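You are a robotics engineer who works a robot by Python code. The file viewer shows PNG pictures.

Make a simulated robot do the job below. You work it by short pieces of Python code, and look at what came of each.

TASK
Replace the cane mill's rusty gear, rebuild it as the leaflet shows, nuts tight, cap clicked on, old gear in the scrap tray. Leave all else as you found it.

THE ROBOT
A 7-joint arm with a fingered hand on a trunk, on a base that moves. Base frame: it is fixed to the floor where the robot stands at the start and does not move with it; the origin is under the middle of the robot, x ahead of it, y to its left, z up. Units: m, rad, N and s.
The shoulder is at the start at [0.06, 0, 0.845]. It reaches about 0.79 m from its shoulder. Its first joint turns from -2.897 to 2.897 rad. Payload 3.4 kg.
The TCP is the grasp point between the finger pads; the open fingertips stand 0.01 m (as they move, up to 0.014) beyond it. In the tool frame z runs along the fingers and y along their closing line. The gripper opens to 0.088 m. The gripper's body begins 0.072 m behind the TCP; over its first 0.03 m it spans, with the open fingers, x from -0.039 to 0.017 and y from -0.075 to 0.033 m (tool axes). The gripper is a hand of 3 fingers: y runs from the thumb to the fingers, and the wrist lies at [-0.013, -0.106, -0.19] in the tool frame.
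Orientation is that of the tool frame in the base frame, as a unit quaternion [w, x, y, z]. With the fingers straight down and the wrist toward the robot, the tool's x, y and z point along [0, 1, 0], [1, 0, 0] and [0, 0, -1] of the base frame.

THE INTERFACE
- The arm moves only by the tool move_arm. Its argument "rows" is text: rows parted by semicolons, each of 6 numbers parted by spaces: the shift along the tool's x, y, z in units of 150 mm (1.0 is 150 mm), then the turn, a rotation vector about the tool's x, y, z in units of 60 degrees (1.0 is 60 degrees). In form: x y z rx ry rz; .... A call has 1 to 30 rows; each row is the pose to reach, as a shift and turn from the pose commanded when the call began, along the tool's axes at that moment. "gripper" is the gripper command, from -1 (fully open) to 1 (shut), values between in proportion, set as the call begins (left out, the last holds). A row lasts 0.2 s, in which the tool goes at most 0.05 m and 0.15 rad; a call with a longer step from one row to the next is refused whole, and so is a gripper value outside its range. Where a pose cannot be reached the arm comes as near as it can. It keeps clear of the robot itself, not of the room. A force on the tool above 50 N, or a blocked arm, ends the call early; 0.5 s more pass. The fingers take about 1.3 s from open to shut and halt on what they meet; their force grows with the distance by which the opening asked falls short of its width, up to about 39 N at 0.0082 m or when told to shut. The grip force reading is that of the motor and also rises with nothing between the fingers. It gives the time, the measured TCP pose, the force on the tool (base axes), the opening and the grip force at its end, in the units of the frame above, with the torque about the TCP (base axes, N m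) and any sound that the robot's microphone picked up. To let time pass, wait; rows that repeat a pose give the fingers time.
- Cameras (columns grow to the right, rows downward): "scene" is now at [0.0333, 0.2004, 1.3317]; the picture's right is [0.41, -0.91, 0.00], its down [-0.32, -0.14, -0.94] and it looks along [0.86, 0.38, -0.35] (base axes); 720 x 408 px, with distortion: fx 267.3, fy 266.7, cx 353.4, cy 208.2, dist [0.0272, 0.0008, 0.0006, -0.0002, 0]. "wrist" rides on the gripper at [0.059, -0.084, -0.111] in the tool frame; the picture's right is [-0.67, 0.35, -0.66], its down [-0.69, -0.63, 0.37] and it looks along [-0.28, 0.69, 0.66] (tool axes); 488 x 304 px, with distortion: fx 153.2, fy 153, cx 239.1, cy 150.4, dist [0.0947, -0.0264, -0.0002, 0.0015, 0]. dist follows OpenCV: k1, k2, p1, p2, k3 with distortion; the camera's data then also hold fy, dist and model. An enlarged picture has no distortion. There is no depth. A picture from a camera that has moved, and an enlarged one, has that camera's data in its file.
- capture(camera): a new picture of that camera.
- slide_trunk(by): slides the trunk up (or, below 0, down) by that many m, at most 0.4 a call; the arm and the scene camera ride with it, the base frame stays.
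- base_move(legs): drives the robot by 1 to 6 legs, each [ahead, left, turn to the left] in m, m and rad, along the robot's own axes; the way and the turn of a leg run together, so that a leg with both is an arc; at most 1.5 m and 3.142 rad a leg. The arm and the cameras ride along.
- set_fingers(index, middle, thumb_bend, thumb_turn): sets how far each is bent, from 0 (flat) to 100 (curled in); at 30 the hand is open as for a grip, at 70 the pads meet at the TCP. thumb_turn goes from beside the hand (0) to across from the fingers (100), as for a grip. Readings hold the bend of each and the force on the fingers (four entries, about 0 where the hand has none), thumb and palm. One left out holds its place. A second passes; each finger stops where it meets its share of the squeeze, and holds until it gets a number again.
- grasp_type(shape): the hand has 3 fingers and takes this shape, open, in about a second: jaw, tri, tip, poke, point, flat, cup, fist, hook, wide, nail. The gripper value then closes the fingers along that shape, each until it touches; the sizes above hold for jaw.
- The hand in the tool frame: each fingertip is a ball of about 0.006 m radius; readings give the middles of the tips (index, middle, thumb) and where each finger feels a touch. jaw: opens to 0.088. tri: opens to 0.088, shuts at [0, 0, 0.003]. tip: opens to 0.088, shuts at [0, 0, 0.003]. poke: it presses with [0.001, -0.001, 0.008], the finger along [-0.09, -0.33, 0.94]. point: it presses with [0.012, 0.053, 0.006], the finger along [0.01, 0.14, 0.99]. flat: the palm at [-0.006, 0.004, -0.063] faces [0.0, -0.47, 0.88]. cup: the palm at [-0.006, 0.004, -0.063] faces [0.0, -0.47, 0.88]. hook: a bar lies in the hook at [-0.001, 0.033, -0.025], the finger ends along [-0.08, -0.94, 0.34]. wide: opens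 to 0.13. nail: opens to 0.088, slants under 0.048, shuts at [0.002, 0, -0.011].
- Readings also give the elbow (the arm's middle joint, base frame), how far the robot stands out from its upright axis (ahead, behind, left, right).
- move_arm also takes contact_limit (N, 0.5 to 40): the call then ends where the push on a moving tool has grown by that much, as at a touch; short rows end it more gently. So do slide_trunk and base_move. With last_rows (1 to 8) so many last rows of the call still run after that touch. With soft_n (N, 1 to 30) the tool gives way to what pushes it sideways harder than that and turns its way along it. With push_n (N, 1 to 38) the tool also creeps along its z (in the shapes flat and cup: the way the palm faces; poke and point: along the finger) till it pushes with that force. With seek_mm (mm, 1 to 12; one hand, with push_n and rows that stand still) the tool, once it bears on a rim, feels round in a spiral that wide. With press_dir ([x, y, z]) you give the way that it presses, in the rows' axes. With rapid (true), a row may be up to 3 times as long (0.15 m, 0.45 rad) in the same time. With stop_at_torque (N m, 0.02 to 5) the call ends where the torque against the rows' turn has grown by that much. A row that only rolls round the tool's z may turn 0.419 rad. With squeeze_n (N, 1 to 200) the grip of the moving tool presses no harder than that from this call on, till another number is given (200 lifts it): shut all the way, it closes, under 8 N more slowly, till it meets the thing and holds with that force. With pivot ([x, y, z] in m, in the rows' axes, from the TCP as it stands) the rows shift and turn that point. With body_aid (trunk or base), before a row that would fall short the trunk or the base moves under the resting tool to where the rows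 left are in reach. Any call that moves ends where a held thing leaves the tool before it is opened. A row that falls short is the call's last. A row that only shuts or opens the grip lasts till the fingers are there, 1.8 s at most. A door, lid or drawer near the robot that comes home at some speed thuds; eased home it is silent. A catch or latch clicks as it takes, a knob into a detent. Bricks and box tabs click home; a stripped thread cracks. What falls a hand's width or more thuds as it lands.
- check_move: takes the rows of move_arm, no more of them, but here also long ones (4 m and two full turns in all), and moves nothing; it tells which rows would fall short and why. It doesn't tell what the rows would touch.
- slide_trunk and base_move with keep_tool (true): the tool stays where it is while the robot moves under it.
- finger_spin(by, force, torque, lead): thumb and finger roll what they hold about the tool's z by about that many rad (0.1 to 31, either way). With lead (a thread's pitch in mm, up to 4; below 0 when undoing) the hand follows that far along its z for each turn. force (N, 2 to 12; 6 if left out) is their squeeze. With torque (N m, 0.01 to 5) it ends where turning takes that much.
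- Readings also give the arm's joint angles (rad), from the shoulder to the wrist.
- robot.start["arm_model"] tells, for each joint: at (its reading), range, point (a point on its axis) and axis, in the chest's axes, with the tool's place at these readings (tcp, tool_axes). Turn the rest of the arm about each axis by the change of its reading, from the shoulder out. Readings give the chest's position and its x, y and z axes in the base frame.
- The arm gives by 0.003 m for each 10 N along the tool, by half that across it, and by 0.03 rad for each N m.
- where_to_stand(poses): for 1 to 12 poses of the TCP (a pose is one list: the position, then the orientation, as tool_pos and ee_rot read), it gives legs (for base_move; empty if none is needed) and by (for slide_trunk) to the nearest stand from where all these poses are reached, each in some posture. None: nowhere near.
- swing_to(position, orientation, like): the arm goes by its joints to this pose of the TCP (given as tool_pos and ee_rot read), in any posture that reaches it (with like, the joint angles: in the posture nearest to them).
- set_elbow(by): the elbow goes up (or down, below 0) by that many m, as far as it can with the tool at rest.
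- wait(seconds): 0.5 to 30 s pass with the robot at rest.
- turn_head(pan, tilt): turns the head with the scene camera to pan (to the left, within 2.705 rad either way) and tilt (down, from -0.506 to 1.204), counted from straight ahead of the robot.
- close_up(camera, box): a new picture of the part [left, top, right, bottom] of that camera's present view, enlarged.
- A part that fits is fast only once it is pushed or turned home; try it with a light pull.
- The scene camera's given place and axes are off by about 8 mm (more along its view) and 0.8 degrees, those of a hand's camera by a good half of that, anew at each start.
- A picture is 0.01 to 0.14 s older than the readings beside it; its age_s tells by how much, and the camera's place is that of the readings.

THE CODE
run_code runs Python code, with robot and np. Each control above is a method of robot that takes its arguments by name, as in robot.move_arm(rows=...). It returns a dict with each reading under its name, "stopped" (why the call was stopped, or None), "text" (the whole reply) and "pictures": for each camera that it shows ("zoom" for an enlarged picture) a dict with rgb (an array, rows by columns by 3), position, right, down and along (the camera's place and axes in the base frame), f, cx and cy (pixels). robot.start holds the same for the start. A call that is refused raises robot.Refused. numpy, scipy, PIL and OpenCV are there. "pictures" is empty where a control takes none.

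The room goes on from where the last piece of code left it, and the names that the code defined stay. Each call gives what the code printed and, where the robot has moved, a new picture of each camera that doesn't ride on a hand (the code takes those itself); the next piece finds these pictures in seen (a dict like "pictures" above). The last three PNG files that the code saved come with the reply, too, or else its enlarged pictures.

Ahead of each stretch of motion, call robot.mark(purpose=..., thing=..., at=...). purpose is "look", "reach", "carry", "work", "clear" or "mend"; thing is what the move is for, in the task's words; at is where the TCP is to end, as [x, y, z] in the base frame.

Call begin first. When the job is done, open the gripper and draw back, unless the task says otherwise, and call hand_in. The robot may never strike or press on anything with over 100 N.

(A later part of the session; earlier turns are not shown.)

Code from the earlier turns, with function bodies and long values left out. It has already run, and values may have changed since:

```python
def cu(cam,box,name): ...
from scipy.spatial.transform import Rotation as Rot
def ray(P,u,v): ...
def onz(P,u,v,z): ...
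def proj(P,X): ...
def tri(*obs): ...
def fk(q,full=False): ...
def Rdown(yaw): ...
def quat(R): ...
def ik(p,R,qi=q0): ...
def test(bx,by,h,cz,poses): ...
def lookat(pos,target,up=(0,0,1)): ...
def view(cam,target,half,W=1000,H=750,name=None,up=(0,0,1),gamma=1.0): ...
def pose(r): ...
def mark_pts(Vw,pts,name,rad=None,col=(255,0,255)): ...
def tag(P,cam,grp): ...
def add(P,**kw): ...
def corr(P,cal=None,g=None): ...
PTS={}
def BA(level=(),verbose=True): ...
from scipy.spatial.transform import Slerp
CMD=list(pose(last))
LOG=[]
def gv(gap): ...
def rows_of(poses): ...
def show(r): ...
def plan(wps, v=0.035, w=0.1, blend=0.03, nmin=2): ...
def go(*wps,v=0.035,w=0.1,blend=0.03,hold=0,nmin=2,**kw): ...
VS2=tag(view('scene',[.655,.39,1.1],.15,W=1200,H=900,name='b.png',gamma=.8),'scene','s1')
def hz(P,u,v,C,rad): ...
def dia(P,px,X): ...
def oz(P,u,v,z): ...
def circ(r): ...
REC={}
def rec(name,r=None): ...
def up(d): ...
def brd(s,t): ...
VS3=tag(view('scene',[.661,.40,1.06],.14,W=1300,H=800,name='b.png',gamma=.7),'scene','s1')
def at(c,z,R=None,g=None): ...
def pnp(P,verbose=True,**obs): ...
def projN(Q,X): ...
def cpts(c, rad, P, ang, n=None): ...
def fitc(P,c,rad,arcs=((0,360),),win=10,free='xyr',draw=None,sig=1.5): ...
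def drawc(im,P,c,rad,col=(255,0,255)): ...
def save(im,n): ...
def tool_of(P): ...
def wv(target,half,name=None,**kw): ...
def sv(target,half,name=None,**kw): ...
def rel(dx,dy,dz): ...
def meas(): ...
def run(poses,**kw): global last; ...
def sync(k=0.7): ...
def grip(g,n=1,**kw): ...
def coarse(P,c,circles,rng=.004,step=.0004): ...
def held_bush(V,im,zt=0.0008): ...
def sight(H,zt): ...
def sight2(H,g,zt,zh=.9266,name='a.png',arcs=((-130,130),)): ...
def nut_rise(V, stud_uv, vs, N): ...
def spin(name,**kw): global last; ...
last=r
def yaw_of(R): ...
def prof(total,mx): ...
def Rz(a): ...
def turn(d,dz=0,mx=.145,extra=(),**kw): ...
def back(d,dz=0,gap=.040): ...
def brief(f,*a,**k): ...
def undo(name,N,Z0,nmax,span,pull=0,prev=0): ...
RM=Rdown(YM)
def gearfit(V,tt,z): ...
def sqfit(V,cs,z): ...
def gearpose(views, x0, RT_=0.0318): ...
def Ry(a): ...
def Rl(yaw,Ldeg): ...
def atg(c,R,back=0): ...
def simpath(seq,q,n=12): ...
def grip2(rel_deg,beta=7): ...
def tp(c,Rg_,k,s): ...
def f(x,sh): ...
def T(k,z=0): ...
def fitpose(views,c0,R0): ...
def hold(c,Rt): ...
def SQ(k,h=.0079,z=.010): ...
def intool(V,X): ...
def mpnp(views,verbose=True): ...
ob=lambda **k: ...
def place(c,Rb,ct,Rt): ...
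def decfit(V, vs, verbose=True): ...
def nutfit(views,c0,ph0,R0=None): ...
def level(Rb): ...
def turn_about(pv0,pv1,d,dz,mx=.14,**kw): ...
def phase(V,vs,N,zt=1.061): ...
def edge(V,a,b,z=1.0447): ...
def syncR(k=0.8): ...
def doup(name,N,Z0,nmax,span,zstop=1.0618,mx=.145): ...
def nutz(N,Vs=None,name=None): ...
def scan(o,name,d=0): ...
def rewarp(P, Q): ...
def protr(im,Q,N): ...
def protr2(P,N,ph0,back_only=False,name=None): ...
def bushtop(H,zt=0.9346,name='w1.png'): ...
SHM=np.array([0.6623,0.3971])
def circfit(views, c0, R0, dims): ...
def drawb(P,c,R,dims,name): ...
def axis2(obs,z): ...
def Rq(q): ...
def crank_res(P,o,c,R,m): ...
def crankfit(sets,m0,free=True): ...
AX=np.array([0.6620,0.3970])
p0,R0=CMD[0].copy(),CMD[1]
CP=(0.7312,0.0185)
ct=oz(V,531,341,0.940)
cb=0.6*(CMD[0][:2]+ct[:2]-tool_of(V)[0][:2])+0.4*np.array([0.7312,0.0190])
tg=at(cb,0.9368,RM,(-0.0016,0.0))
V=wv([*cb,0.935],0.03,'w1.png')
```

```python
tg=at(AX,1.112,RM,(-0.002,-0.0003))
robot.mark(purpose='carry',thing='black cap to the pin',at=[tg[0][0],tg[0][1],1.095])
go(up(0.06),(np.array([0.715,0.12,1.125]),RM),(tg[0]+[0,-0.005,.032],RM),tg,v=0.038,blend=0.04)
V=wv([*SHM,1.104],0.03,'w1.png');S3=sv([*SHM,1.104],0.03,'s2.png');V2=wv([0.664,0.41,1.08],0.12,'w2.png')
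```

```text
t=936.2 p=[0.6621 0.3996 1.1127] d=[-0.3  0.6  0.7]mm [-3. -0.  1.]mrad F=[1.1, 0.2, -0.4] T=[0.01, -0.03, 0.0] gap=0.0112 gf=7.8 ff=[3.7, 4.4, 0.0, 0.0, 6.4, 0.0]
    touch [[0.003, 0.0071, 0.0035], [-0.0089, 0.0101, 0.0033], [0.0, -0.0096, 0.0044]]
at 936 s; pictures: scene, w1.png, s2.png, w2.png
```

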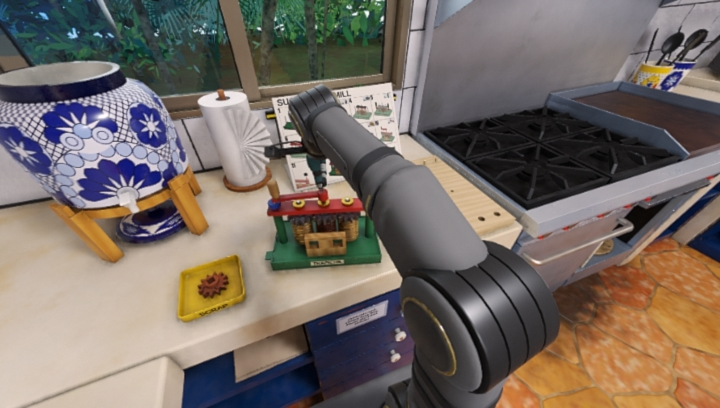

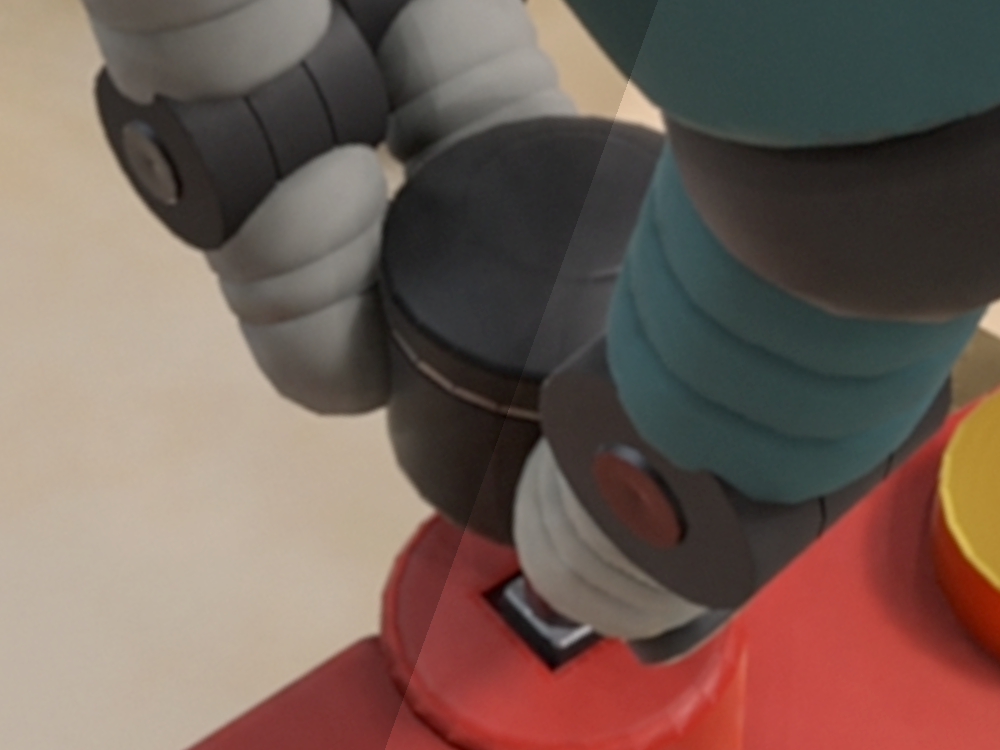

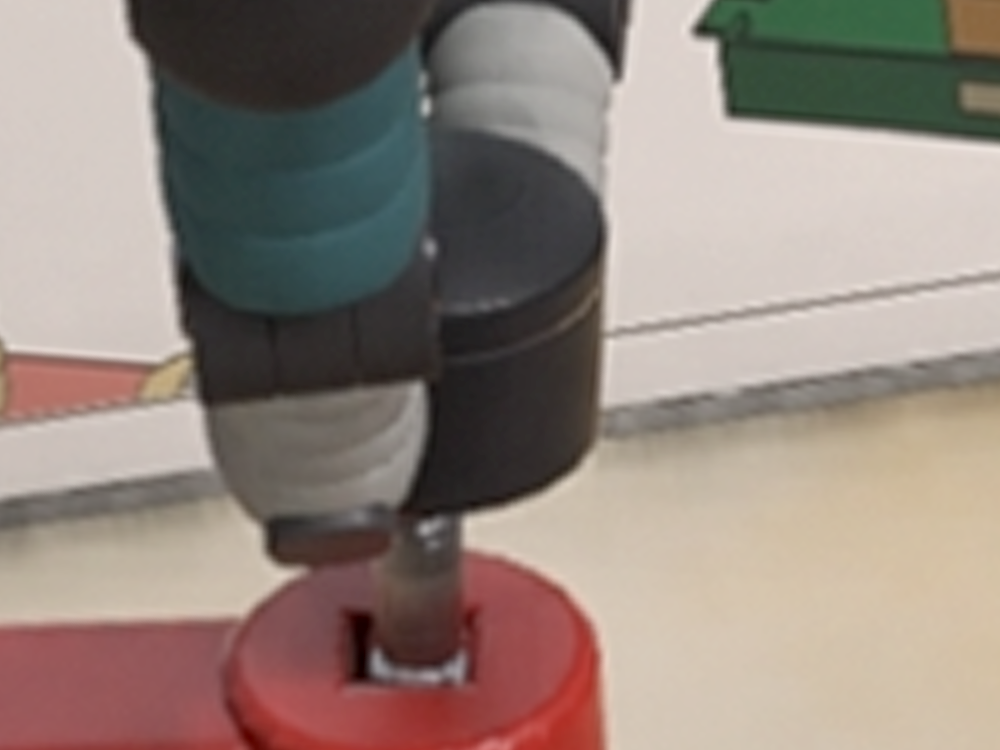

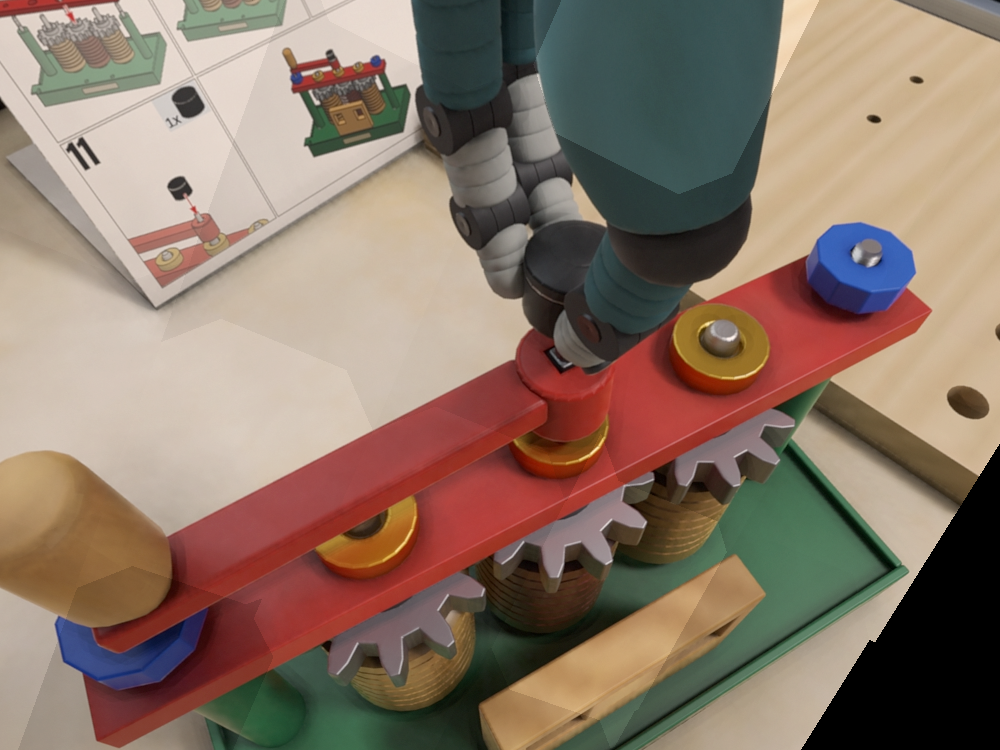

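```python
PTS['sqtop']=np.array([*AX,1.0837])
mpnp([(V2,dict(shR=(724,329),studR=(869,247),brFR=(931,312),brFL=(97,735),fpBL=(479,708),fpBR=(735,554),fpFR=(766,595),rimFR=(908,572),h1=(968,402))),(V,dict(sqtop=(556,610)))])
CD=dict(rim=(.0108,0),st=(.0107,-.0028),bot=(.0106,-.0134))
c,Rb=circfit([(V,dict(rim=[(400,190),(450,141),(520,119),(580,116),(660,134),(382,250),(400,305),(450,350),(520,375)],st=[(400,345),(450,390),(520,414)],bot=[(392,440),(415,490),(460,525),(510,543)])),
 (S3,dict(rim=[(440,127),(510,140),(570,170),(603,215),(590,260),(540,295),(480,313),(445,316)],st=[(595,292),(550,330),(490,356),(445,362)],bot=[(595,445),(560,480),(500,504),(440,513)]))],np.array([*AX,1.115]),np.eye(3),CD)
print('bottom',c+Rb@[0,0,-.0134],intool(V,c));pinxy=axis2([(S3,417,600),(V,555,600)],1.085);print(pinxy)
drawb(V,c,Rb,CD,'a.png');drawb(S3,c,Rb,CD,'b.png')
```

```text
pnp [ 0.1  1.4  0.1 -0.   0.1  4.3] res [-3.5 -0.7  1.4  0.8  1.4 -0.4  1.1  3.5 -0.4 -3.4  0.3  0.4 -1.  -0.8  0.8 -0.1 -0.4  1.5 -0.6 -1.3]
centre [0.6628 0.3957 1.1159] normal [ 0.027  -0.0338  0.9991] tilt 2.5 rms 1.1
bottom [0.6625 0.3961 1.1026] [-0.0046  0.0007 -0.0029]
[0.6621 0.3968]
at 936 s; pictures: a.png, b.png
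```

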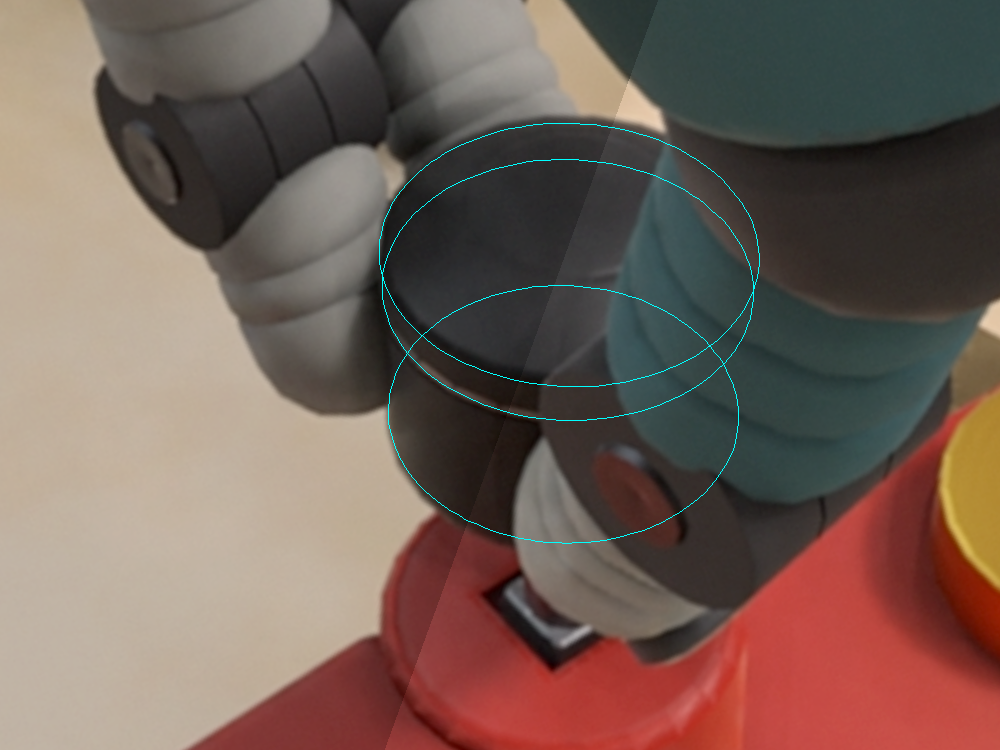

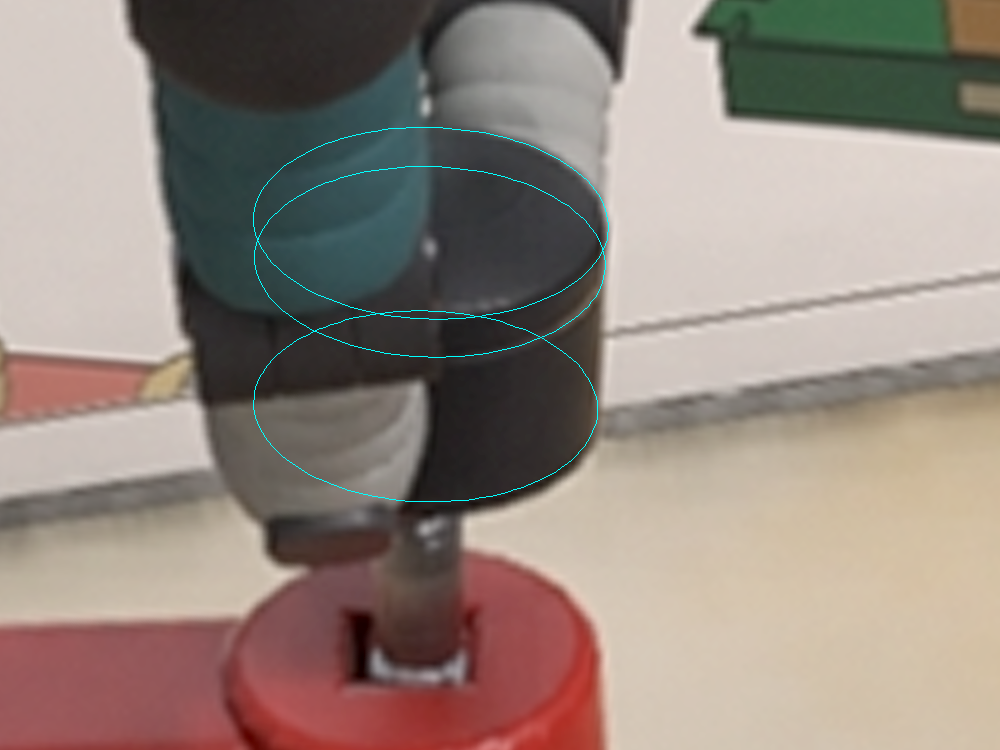

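```python
cbm=c+Rb@[0,0,-.0142];Rh=Slerp([0,1],Rot.from_matrix([Rb,level(Rb)]))(.7).as_matrix()
t1=place(cbm,Rb,[*pinxy,1.0985],Rh);t2=place(cbm,Rb,[*pinxy,1.083],Rh)
z_start=CMD[0][2]-cbm[2]
go(t1,t2,v=0.003,w=0.03,blend=0.001,contact_limit=3)
print('cap bottom about',CMD[0][2]-z_start)
V=wv([*SHM,1.095],0.03,'w1.png');S3=sv([*SHM,1.095],0.03,'s2.png')
```

```text
t=938.6 p=[0.6612 0.401  1.097 ] d=[-0.6  1.1 -0. ]mm [ 1. -0.  5.]mrad F=[-1.0, 1.1, 1.6] T=[0.0, 0.0, -0.03] gap=0.0126 gf=9.8 ff=[4.3, 6.3, 0.0, 0.0, 9.0, 0.1]
   STOP stopped in row 9: the force on the tool changed by as much as was asked; the commanded pose now lies on the row's line, as far along as the tool got
    touch [[0.003, 0.0073, 0.0033], [-0.0085, 0.0098, 0.0034], [-0.0014, -0.0099, 0.0016]]
cap bottom about 1.0868133470586165
at 939 s; pictures: scene, w1.png, s2.png
```

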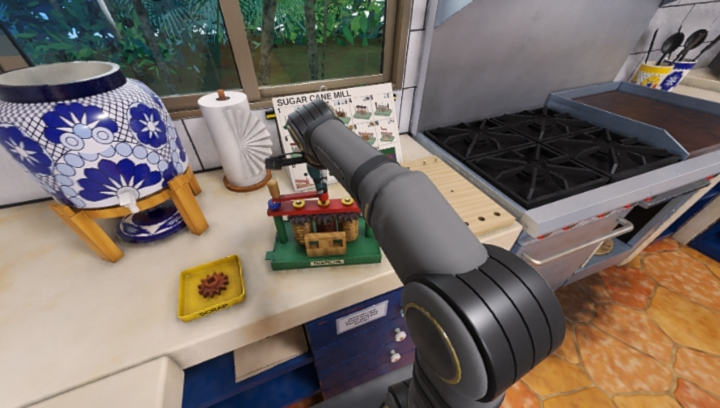

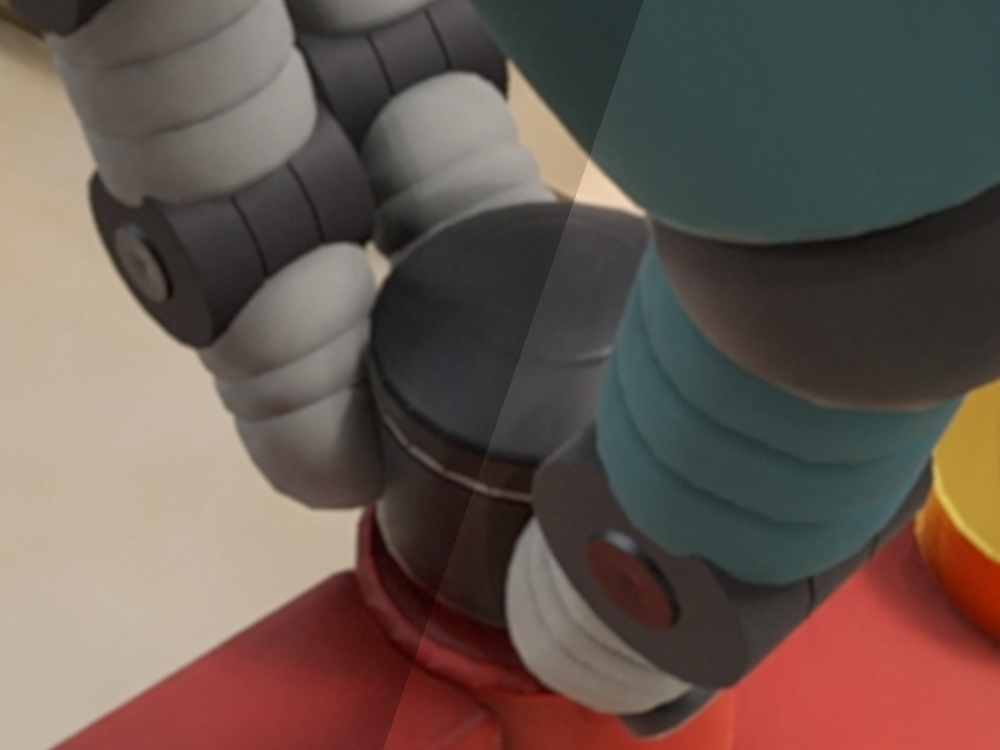

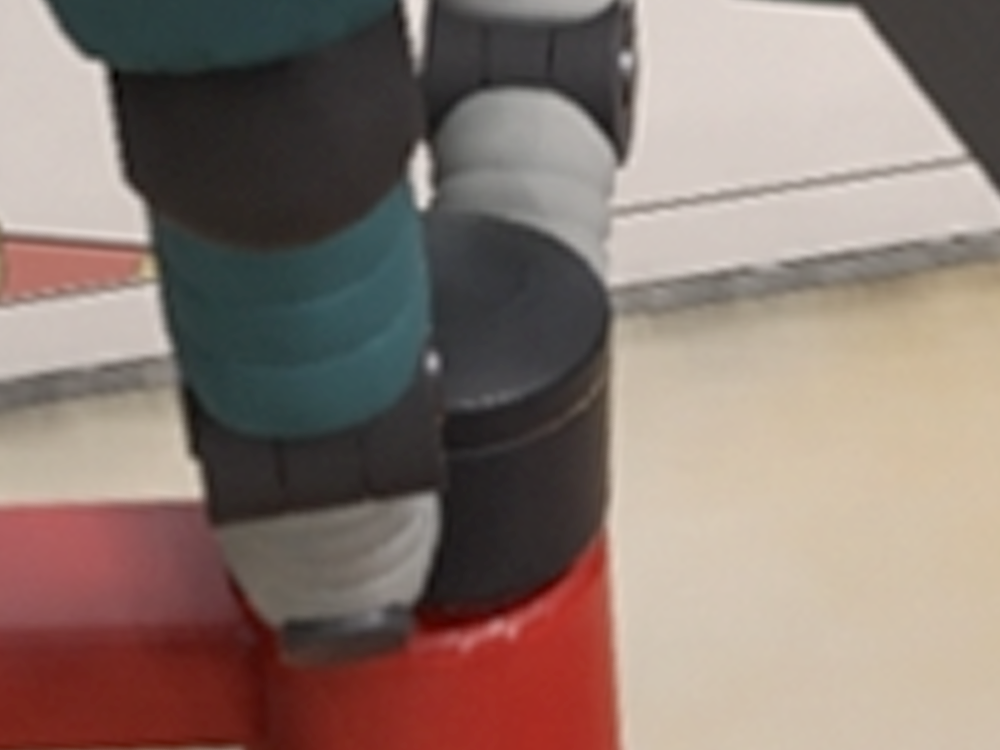

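```python
robot.mark(purpose='work',thing='black cap, press till it clicks',at=[*CMD[0][:2],1.094])
p0,R0=CMD[0].copy(),CMD[1]
ps=[(p0,R0)]*2+[(p0+[-0.0001,0.0002,-0.001*k],R0) for k in range(1,9)]
r=run(ps,gripper=1,squeeze_n=16,contact_limit=14)
V=wv([*SHM,1.095],0.03,'w1.png');S3=sv([*SHM,1.095],0.03,'s2.png')
```

```text
t=940.9 p=[0.6621 0.4008 1.0934] d=[0.3 0.7 4.3]mm [ 1. -5.  2.]mrad F=[-0.2, 0.8, 8.5] T=[-0.04, 0.0, 0.03] gap=0.0127 gf=16.0 ff=[6.4, 10.7, 0.0, 0.0, 16.5, 0.0]
    touch [[0.0041, 0.0054, 0.0018], [-0.0084, 0.0111, 0.003], [-0.0008, -0.0088, 0.0022]]
at 941 s; pictures: scene, w1.png, s2.png
```

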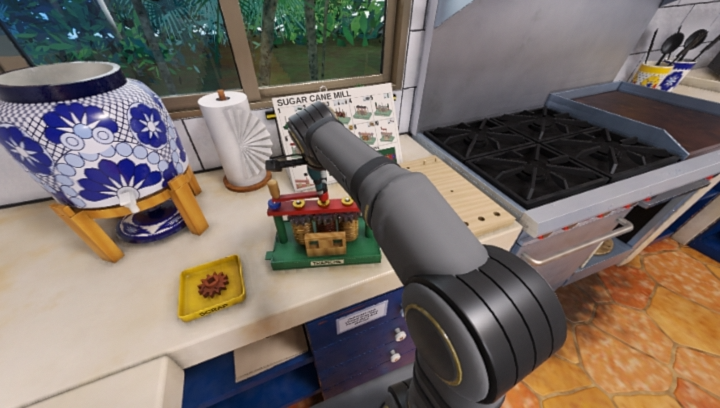

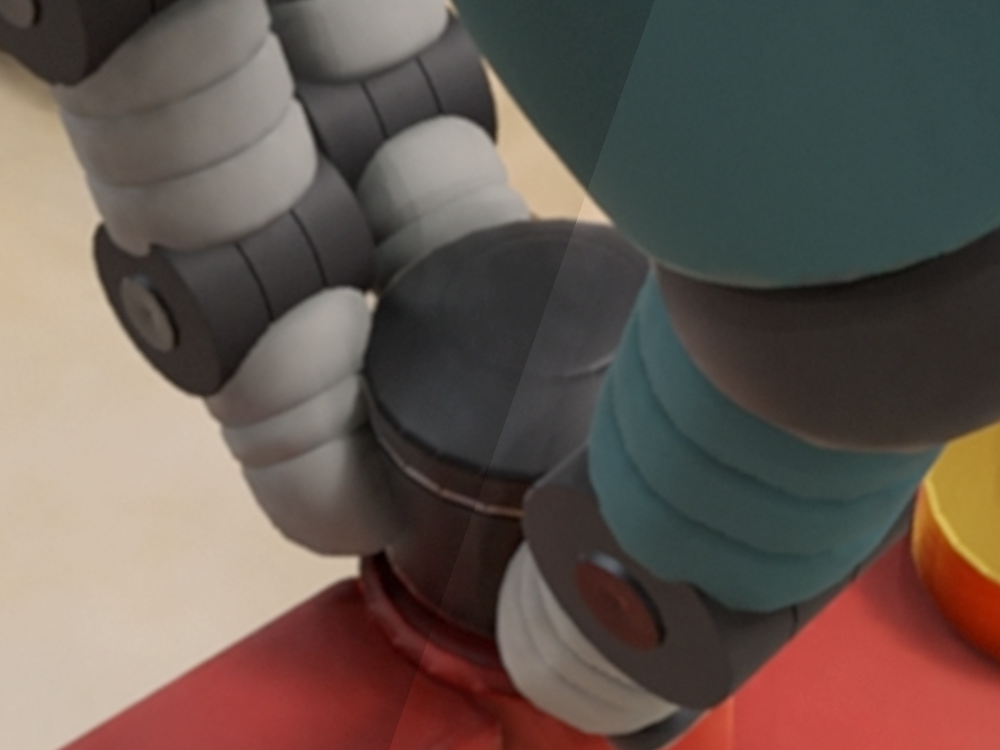

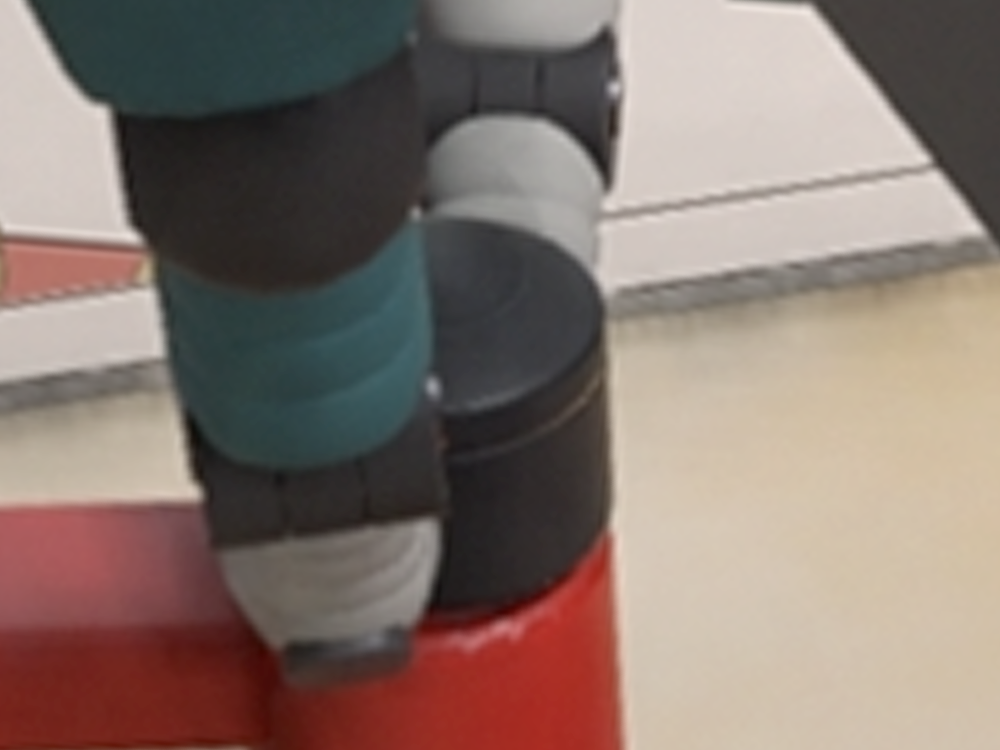

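```python
robot.mark(purpose='work',thing='black cap, press on its top',at=[0.6612,0.3982,1.109])
pm=meas()[0];R0=CMD[1]
hov=at(pinxy,1.118,RM,(-0.0013,0.0015))
p1=np.array([*CMD[0][:2],1.0945])
run([(p1,R0)]*3+[(p1+[0,0,.005],R0),(p1+[0,0,.013],R0),((p1+hov[0])/2+[0,0,.010],RM),hov],gripper=gv(0.030))
S3=sv([*SHM,1.095],0.03,'s2.png')
save(np.hstack([rewarp(VS3,S3)[:,100:750],rewarp(VS2,S3)[:,100:750],S3['rgb'][:,100:750]]),'a.png')
grip(1,1,squeeze_n=10)
print(last['fingertips'])
V=wv([*SHM,1.103],0.03,'w1.png');S4=sv([*SHM,1.103],0.03,'s1.png')
```

```text
t=943.1 p=[0.6605 0.3983 1.1187] d=[-0.2  0.1  0.7]mm [-3. -3.  3.]mrad F=[0.1, 0.5, 0.0] T=[0.01, 0.01, -0.01] gap=0.0309 gf=0.1 ff=[0.1, 0.0, 0.0, 0.1, 0.0, 0.0]
t=945.2 p=[0.6604 0.3983 1.1186] d=[-0.3  0.1  0.6]mm [-3. -3.  3.]mrad F=[0.05, -0.03, 0.0] T=[-0.01, 0.04, -0.03] gap=0.0002 gf=10.1 ff=[0.0, 0.0, 0.0, 0.0, 0.1, 0.0]
[[0.0049, 0.0036, 0.003], [-0.0086, 0.0, 0.0034], [0.0, -0.0033, 0.0022]]
at 945 s; pictures: scene, a.png, w1.png, s1.png
```

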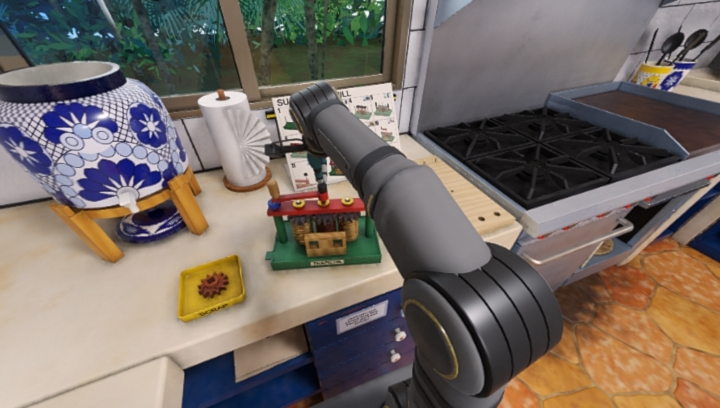

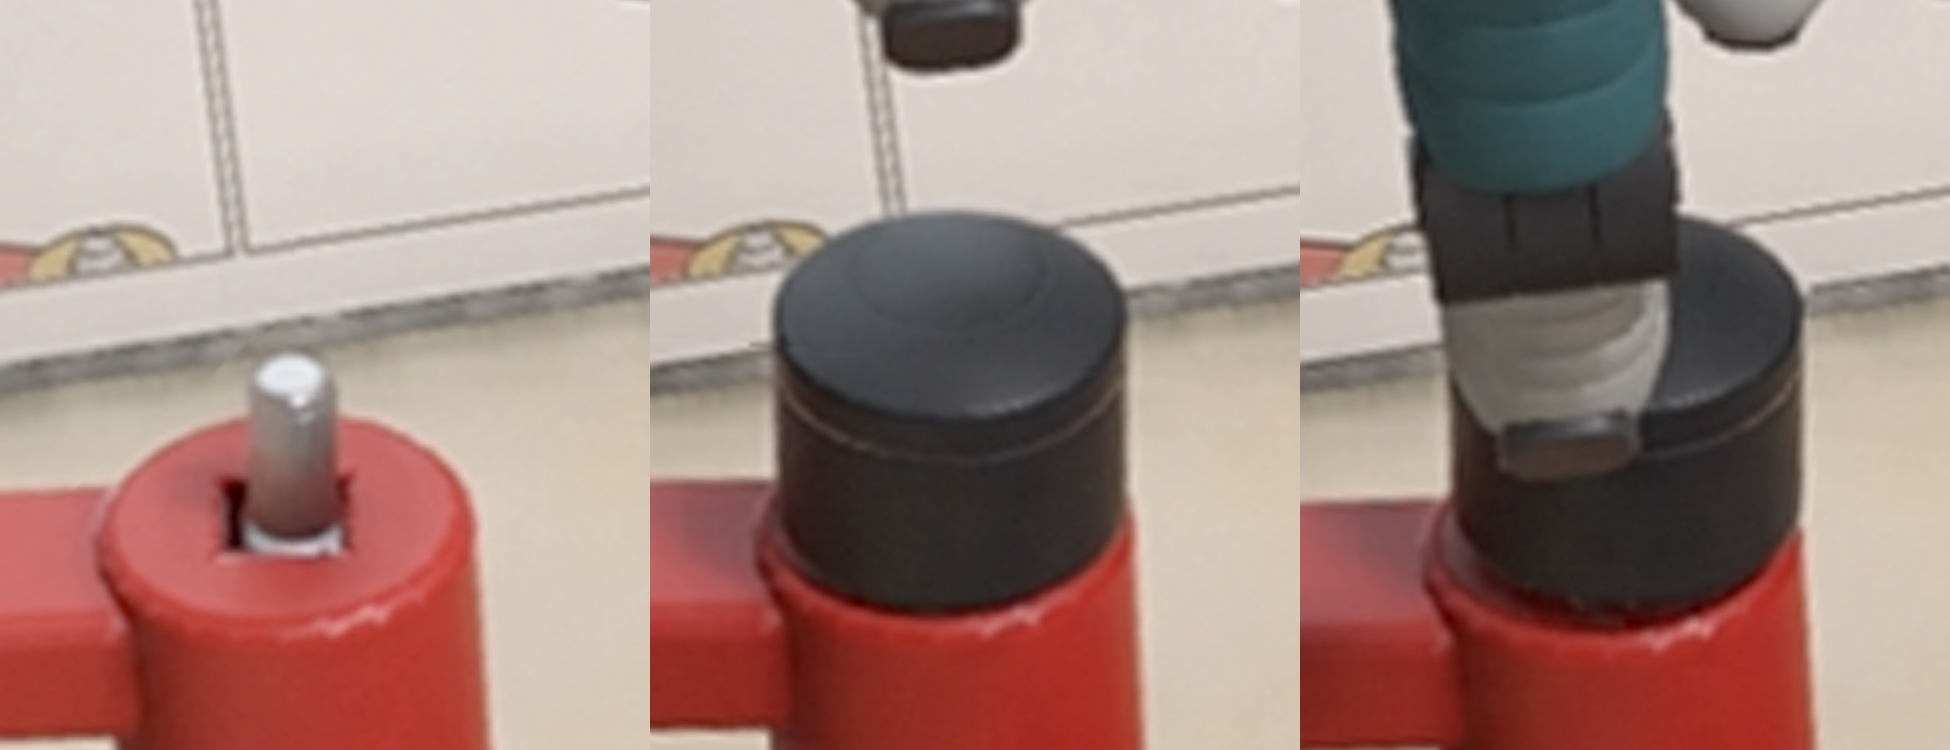

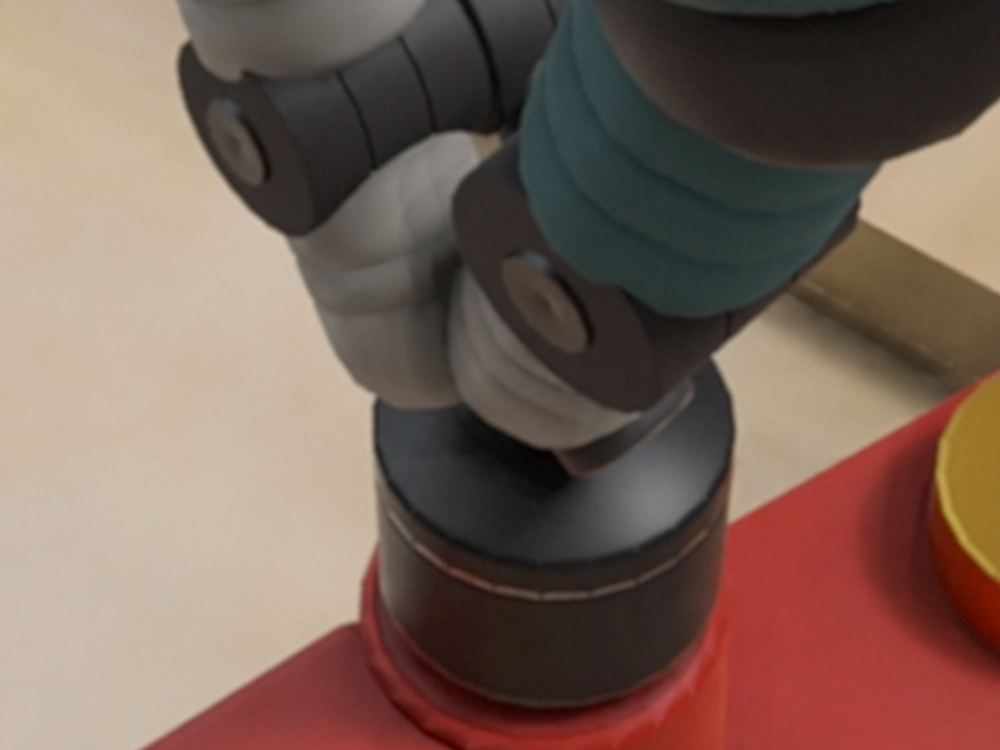

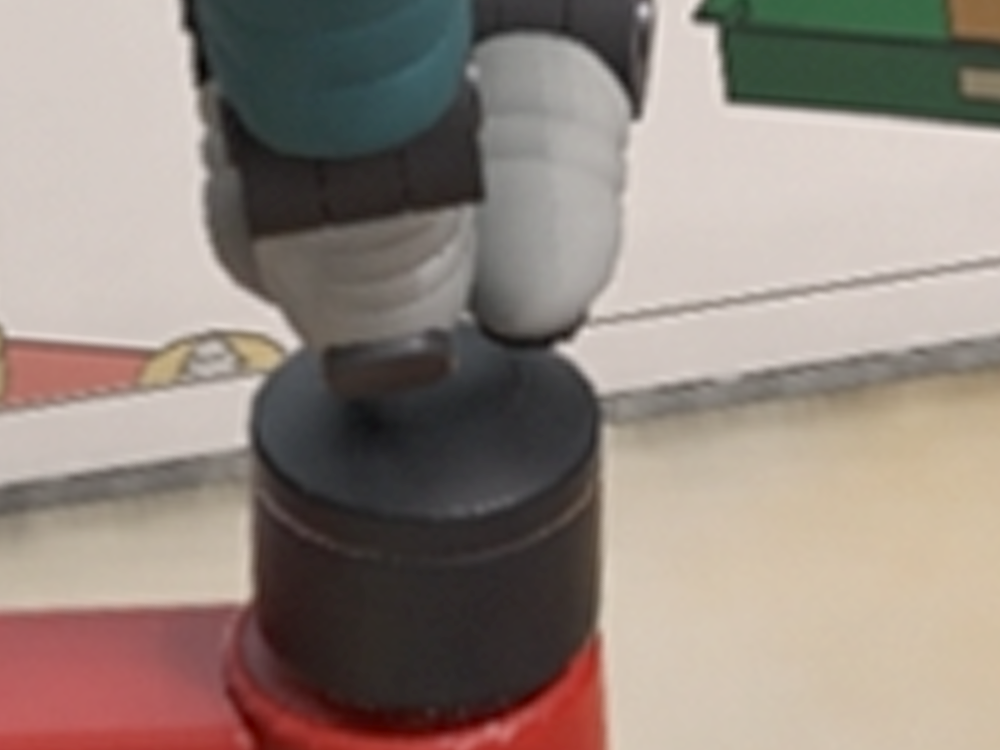

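```python
for (p,R),r in LOG:
    t=[l for l in r['text'].split('\n') if any(w in l.lower() for w in('sound','click','pop','thud','crack','hear'))]
    if t: print(r['time_s'],t)
CMD0=CMD[0].copy()
p0,R0=CMD[0]+[0.0012,0,0],CMD[1]
ps=[(p0+[0,0,-z],R0) for z in (0.003,0.0055,0.0075,0.009,0.0105,0.012,0.0135,0.015,0.0165,0.018,0.0195)]
r=run(ps,contact_limit=18)
print(r['text'][-300:])
V=wv([*SHM,1.103],0.03,'w1.png');S4=sv([*SHM,1.103],0.03,'s1.png')
```

```text
14.4 ['heard: pop']
510.6 ['heard: thud']
t=947.6 p=[0.6622 0.3984 1.1118] d=[0.3 0.2 0. ]mm [-2. -4.  3.]mrad F=[-0.7, -0.1, 3.3] T=[0.0, 0.02, 0.03] gap=0.0002 gf=9.9 ff=[0.1, 0.1, 0.0, 0.0, 0.0, 0.0]
   STOP stopped in row 10: the force on the tool changed by as much as was asked; the commanded pose now lies on the row's line, as far along as the tool got
    heard snap
0.2729, 0.9941]
chest axes: [[0.9797, 0.2003, 0.0008], [-0.2003, 0.9797, -0.0006], [-0.0009, 0.0005, 1.0]]
head pan, tilt: [-0.349, 0.719]
heard: snap
stopped in row 10: the force on the tool changed by as much as was asked; the commanded pose now lies on the row's line, as far along as the tool got
at 948 s; pictures: scene, w1.png, s1.png
```

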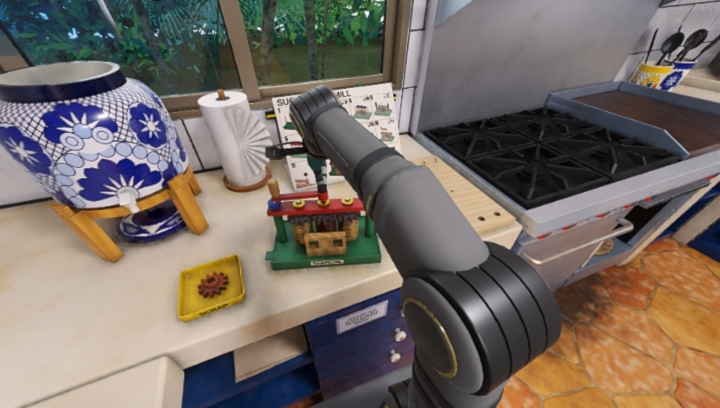

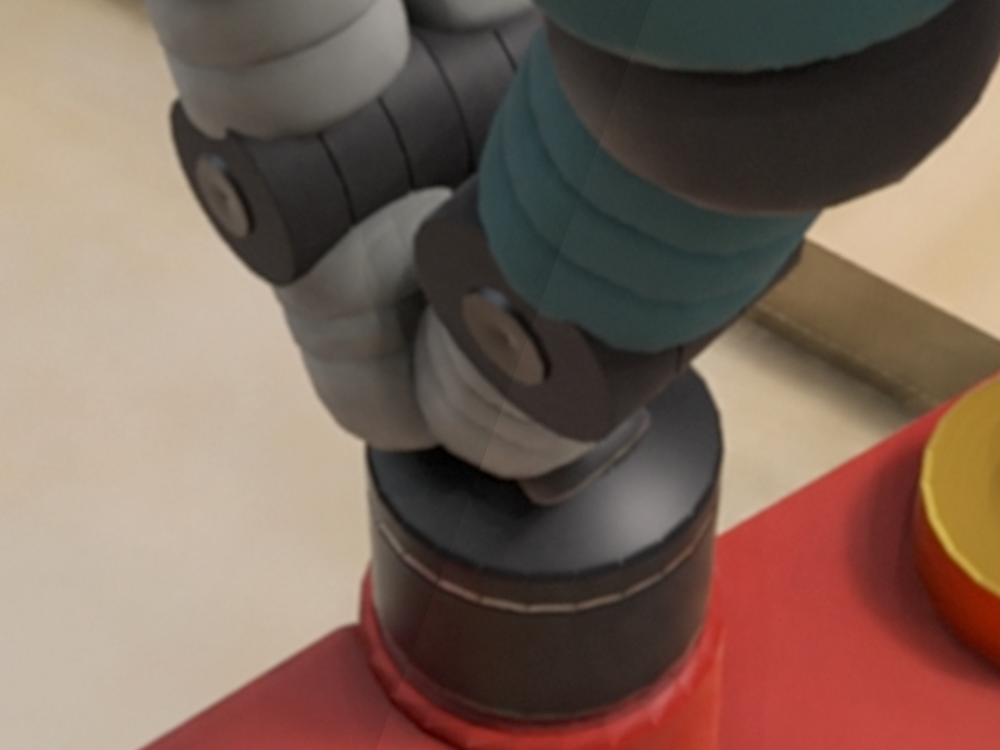

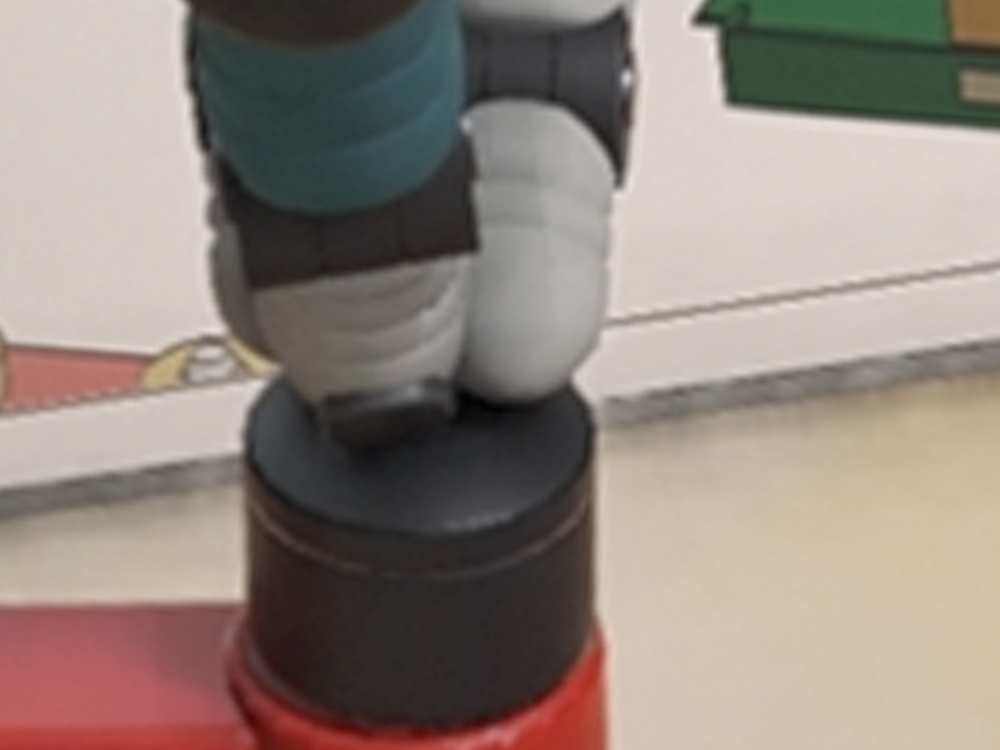

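```python
robot.mark(purpose='work',thing='black cap, check with a light pull',at=[0.6618,0.399,1.097])
gpose=at(pinxy,1.0965,RM,(-0.002,0.0))
p0=CMD[0].copy()
run([(p0+[0,0,.003],RM)]*2+[(p0+[0,0,.004],RM)]*2+plan([gpose],0.006)[1:],gripper=gv(0.032),contact_limit=4)
grip(1,2,squeeze_n=9)
Sa=sv([*SHM,1.095],0.03)
r=run([up(0.0007),up(0.0014),up(0.002),up(0.0025),up(0.0025),up(0.0025),up(0.0025)])
Sb=sv([*SHM,1.095],0.03)
save(np.hstack([Sa['rgb'][:,100:750],Sb['rgb'][:,100:750]]),'a.png')
```

```text
t=949.8 p=[0.6627 0.3994 1.0956] d=[ 0.4  0.7 -0.9]mm [-4. -2.  4.]mrad F=[0.4, -0.3, -0.4] T=[0.01, 0.01, -0.03] gap=0.0327 gf=0.1 ff=[0.1, 0.0, 0.1, 0.0, 0.0, 0.0]
t=951.5 p=[0.6626 0.3997 1.0954] d=[ 0.3  0.9 -1.1]mm [-4. -2.  4.]mrad F=[0.14, 0.3, 0.08] T=[0.0, -0.02, 0.01] gap=0.0152 gf=6.3 ff=[1.9, 2.8, 0.0, 0.0, 5.2, 0.0]
    touch [[0.0017, 0.0091, 0.003], [-0.0081, 0.0093, 0.004], [-0.0005, -0.0109, 0.0019]]
t=953.0 p=[0.6622 0.3999 1.0961] d=[-0.1  1.2 -2.9]mm [-5. -3.  4.]mrad F=[0.07, 0.76, -3.8] T=[0.03, -0.02, 0.0] gap=0.0134 gf=8.5 ff=[3.9, 4.5, 0.0, 0.1, 7.2, 0.1]
    touch [[0.0022, 0.0077, 0.0026], [-0.0081, 0.0103, 0.0037], [-0.001, -0.0112, 0.0018]]
at 953 s; pictures: scene, a.png
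```

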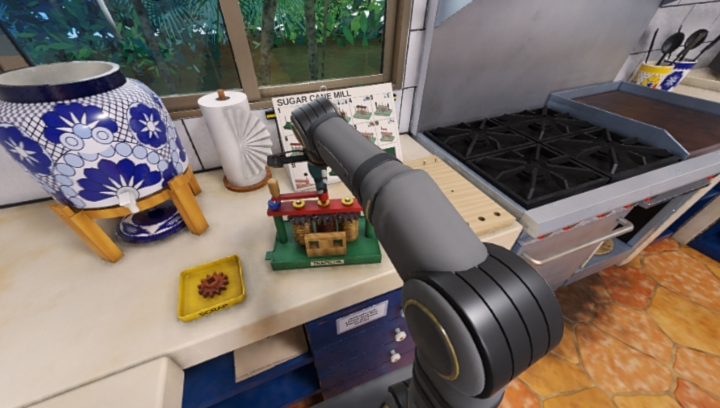

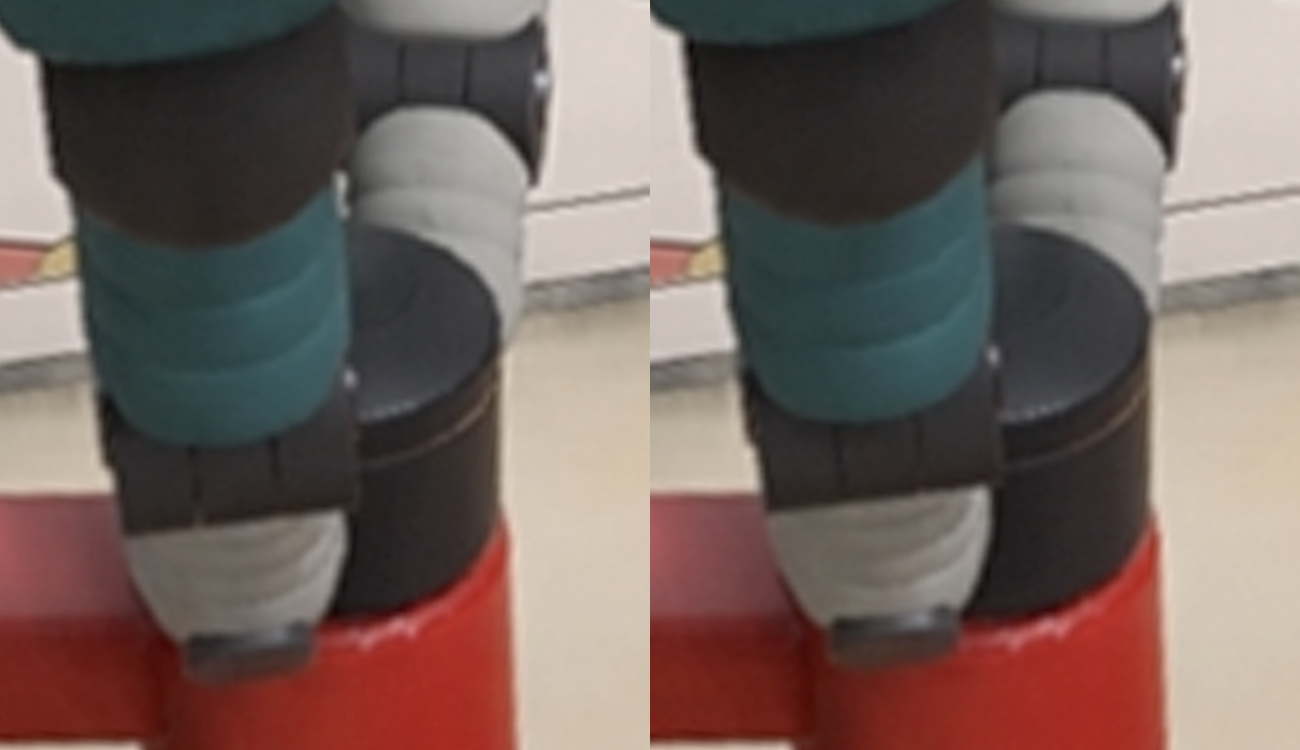

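```python
robot.mark(purpose='clear',thing='cane mill, hand away',at=[0.58,0.17,1.21])
p0,R0=CMD[0]+[0,0,-.002],CMD[1]
run([(p0,R0)]*3+plan([(p0+[0,0,0.075],R0),(np.array([0.58,0.17,1.21]),RM)],0.035,0.1,0.04,2)[1:],gripper=-1)
S=sv([0.655,0.40,1.02],0.17,'s1.png')
Sw=robot.capture(camera='scene')['pictures']['scene']
S5=sv([*SHM,1.085],0.04,'s2.png')
T_=sv([0.58,0.66,0.92],0.11,'s3.png')
```

```text
t=956.4 p=[0.5799 0.1707 1.2105] d=[-0.1  0.7  0.5]mm [-3. -2.  3.]mrad F=[-0.6, 0.8, -0.4] T=[-0.01, -0.01, 0.01] gap=0.0824 gf=0.0 ff=[0.0, 0.0, 0.0, 0.0, 0.0, 0.1]
at 956 s; pictures: scene, s1.png, s2.png, s3.png
```

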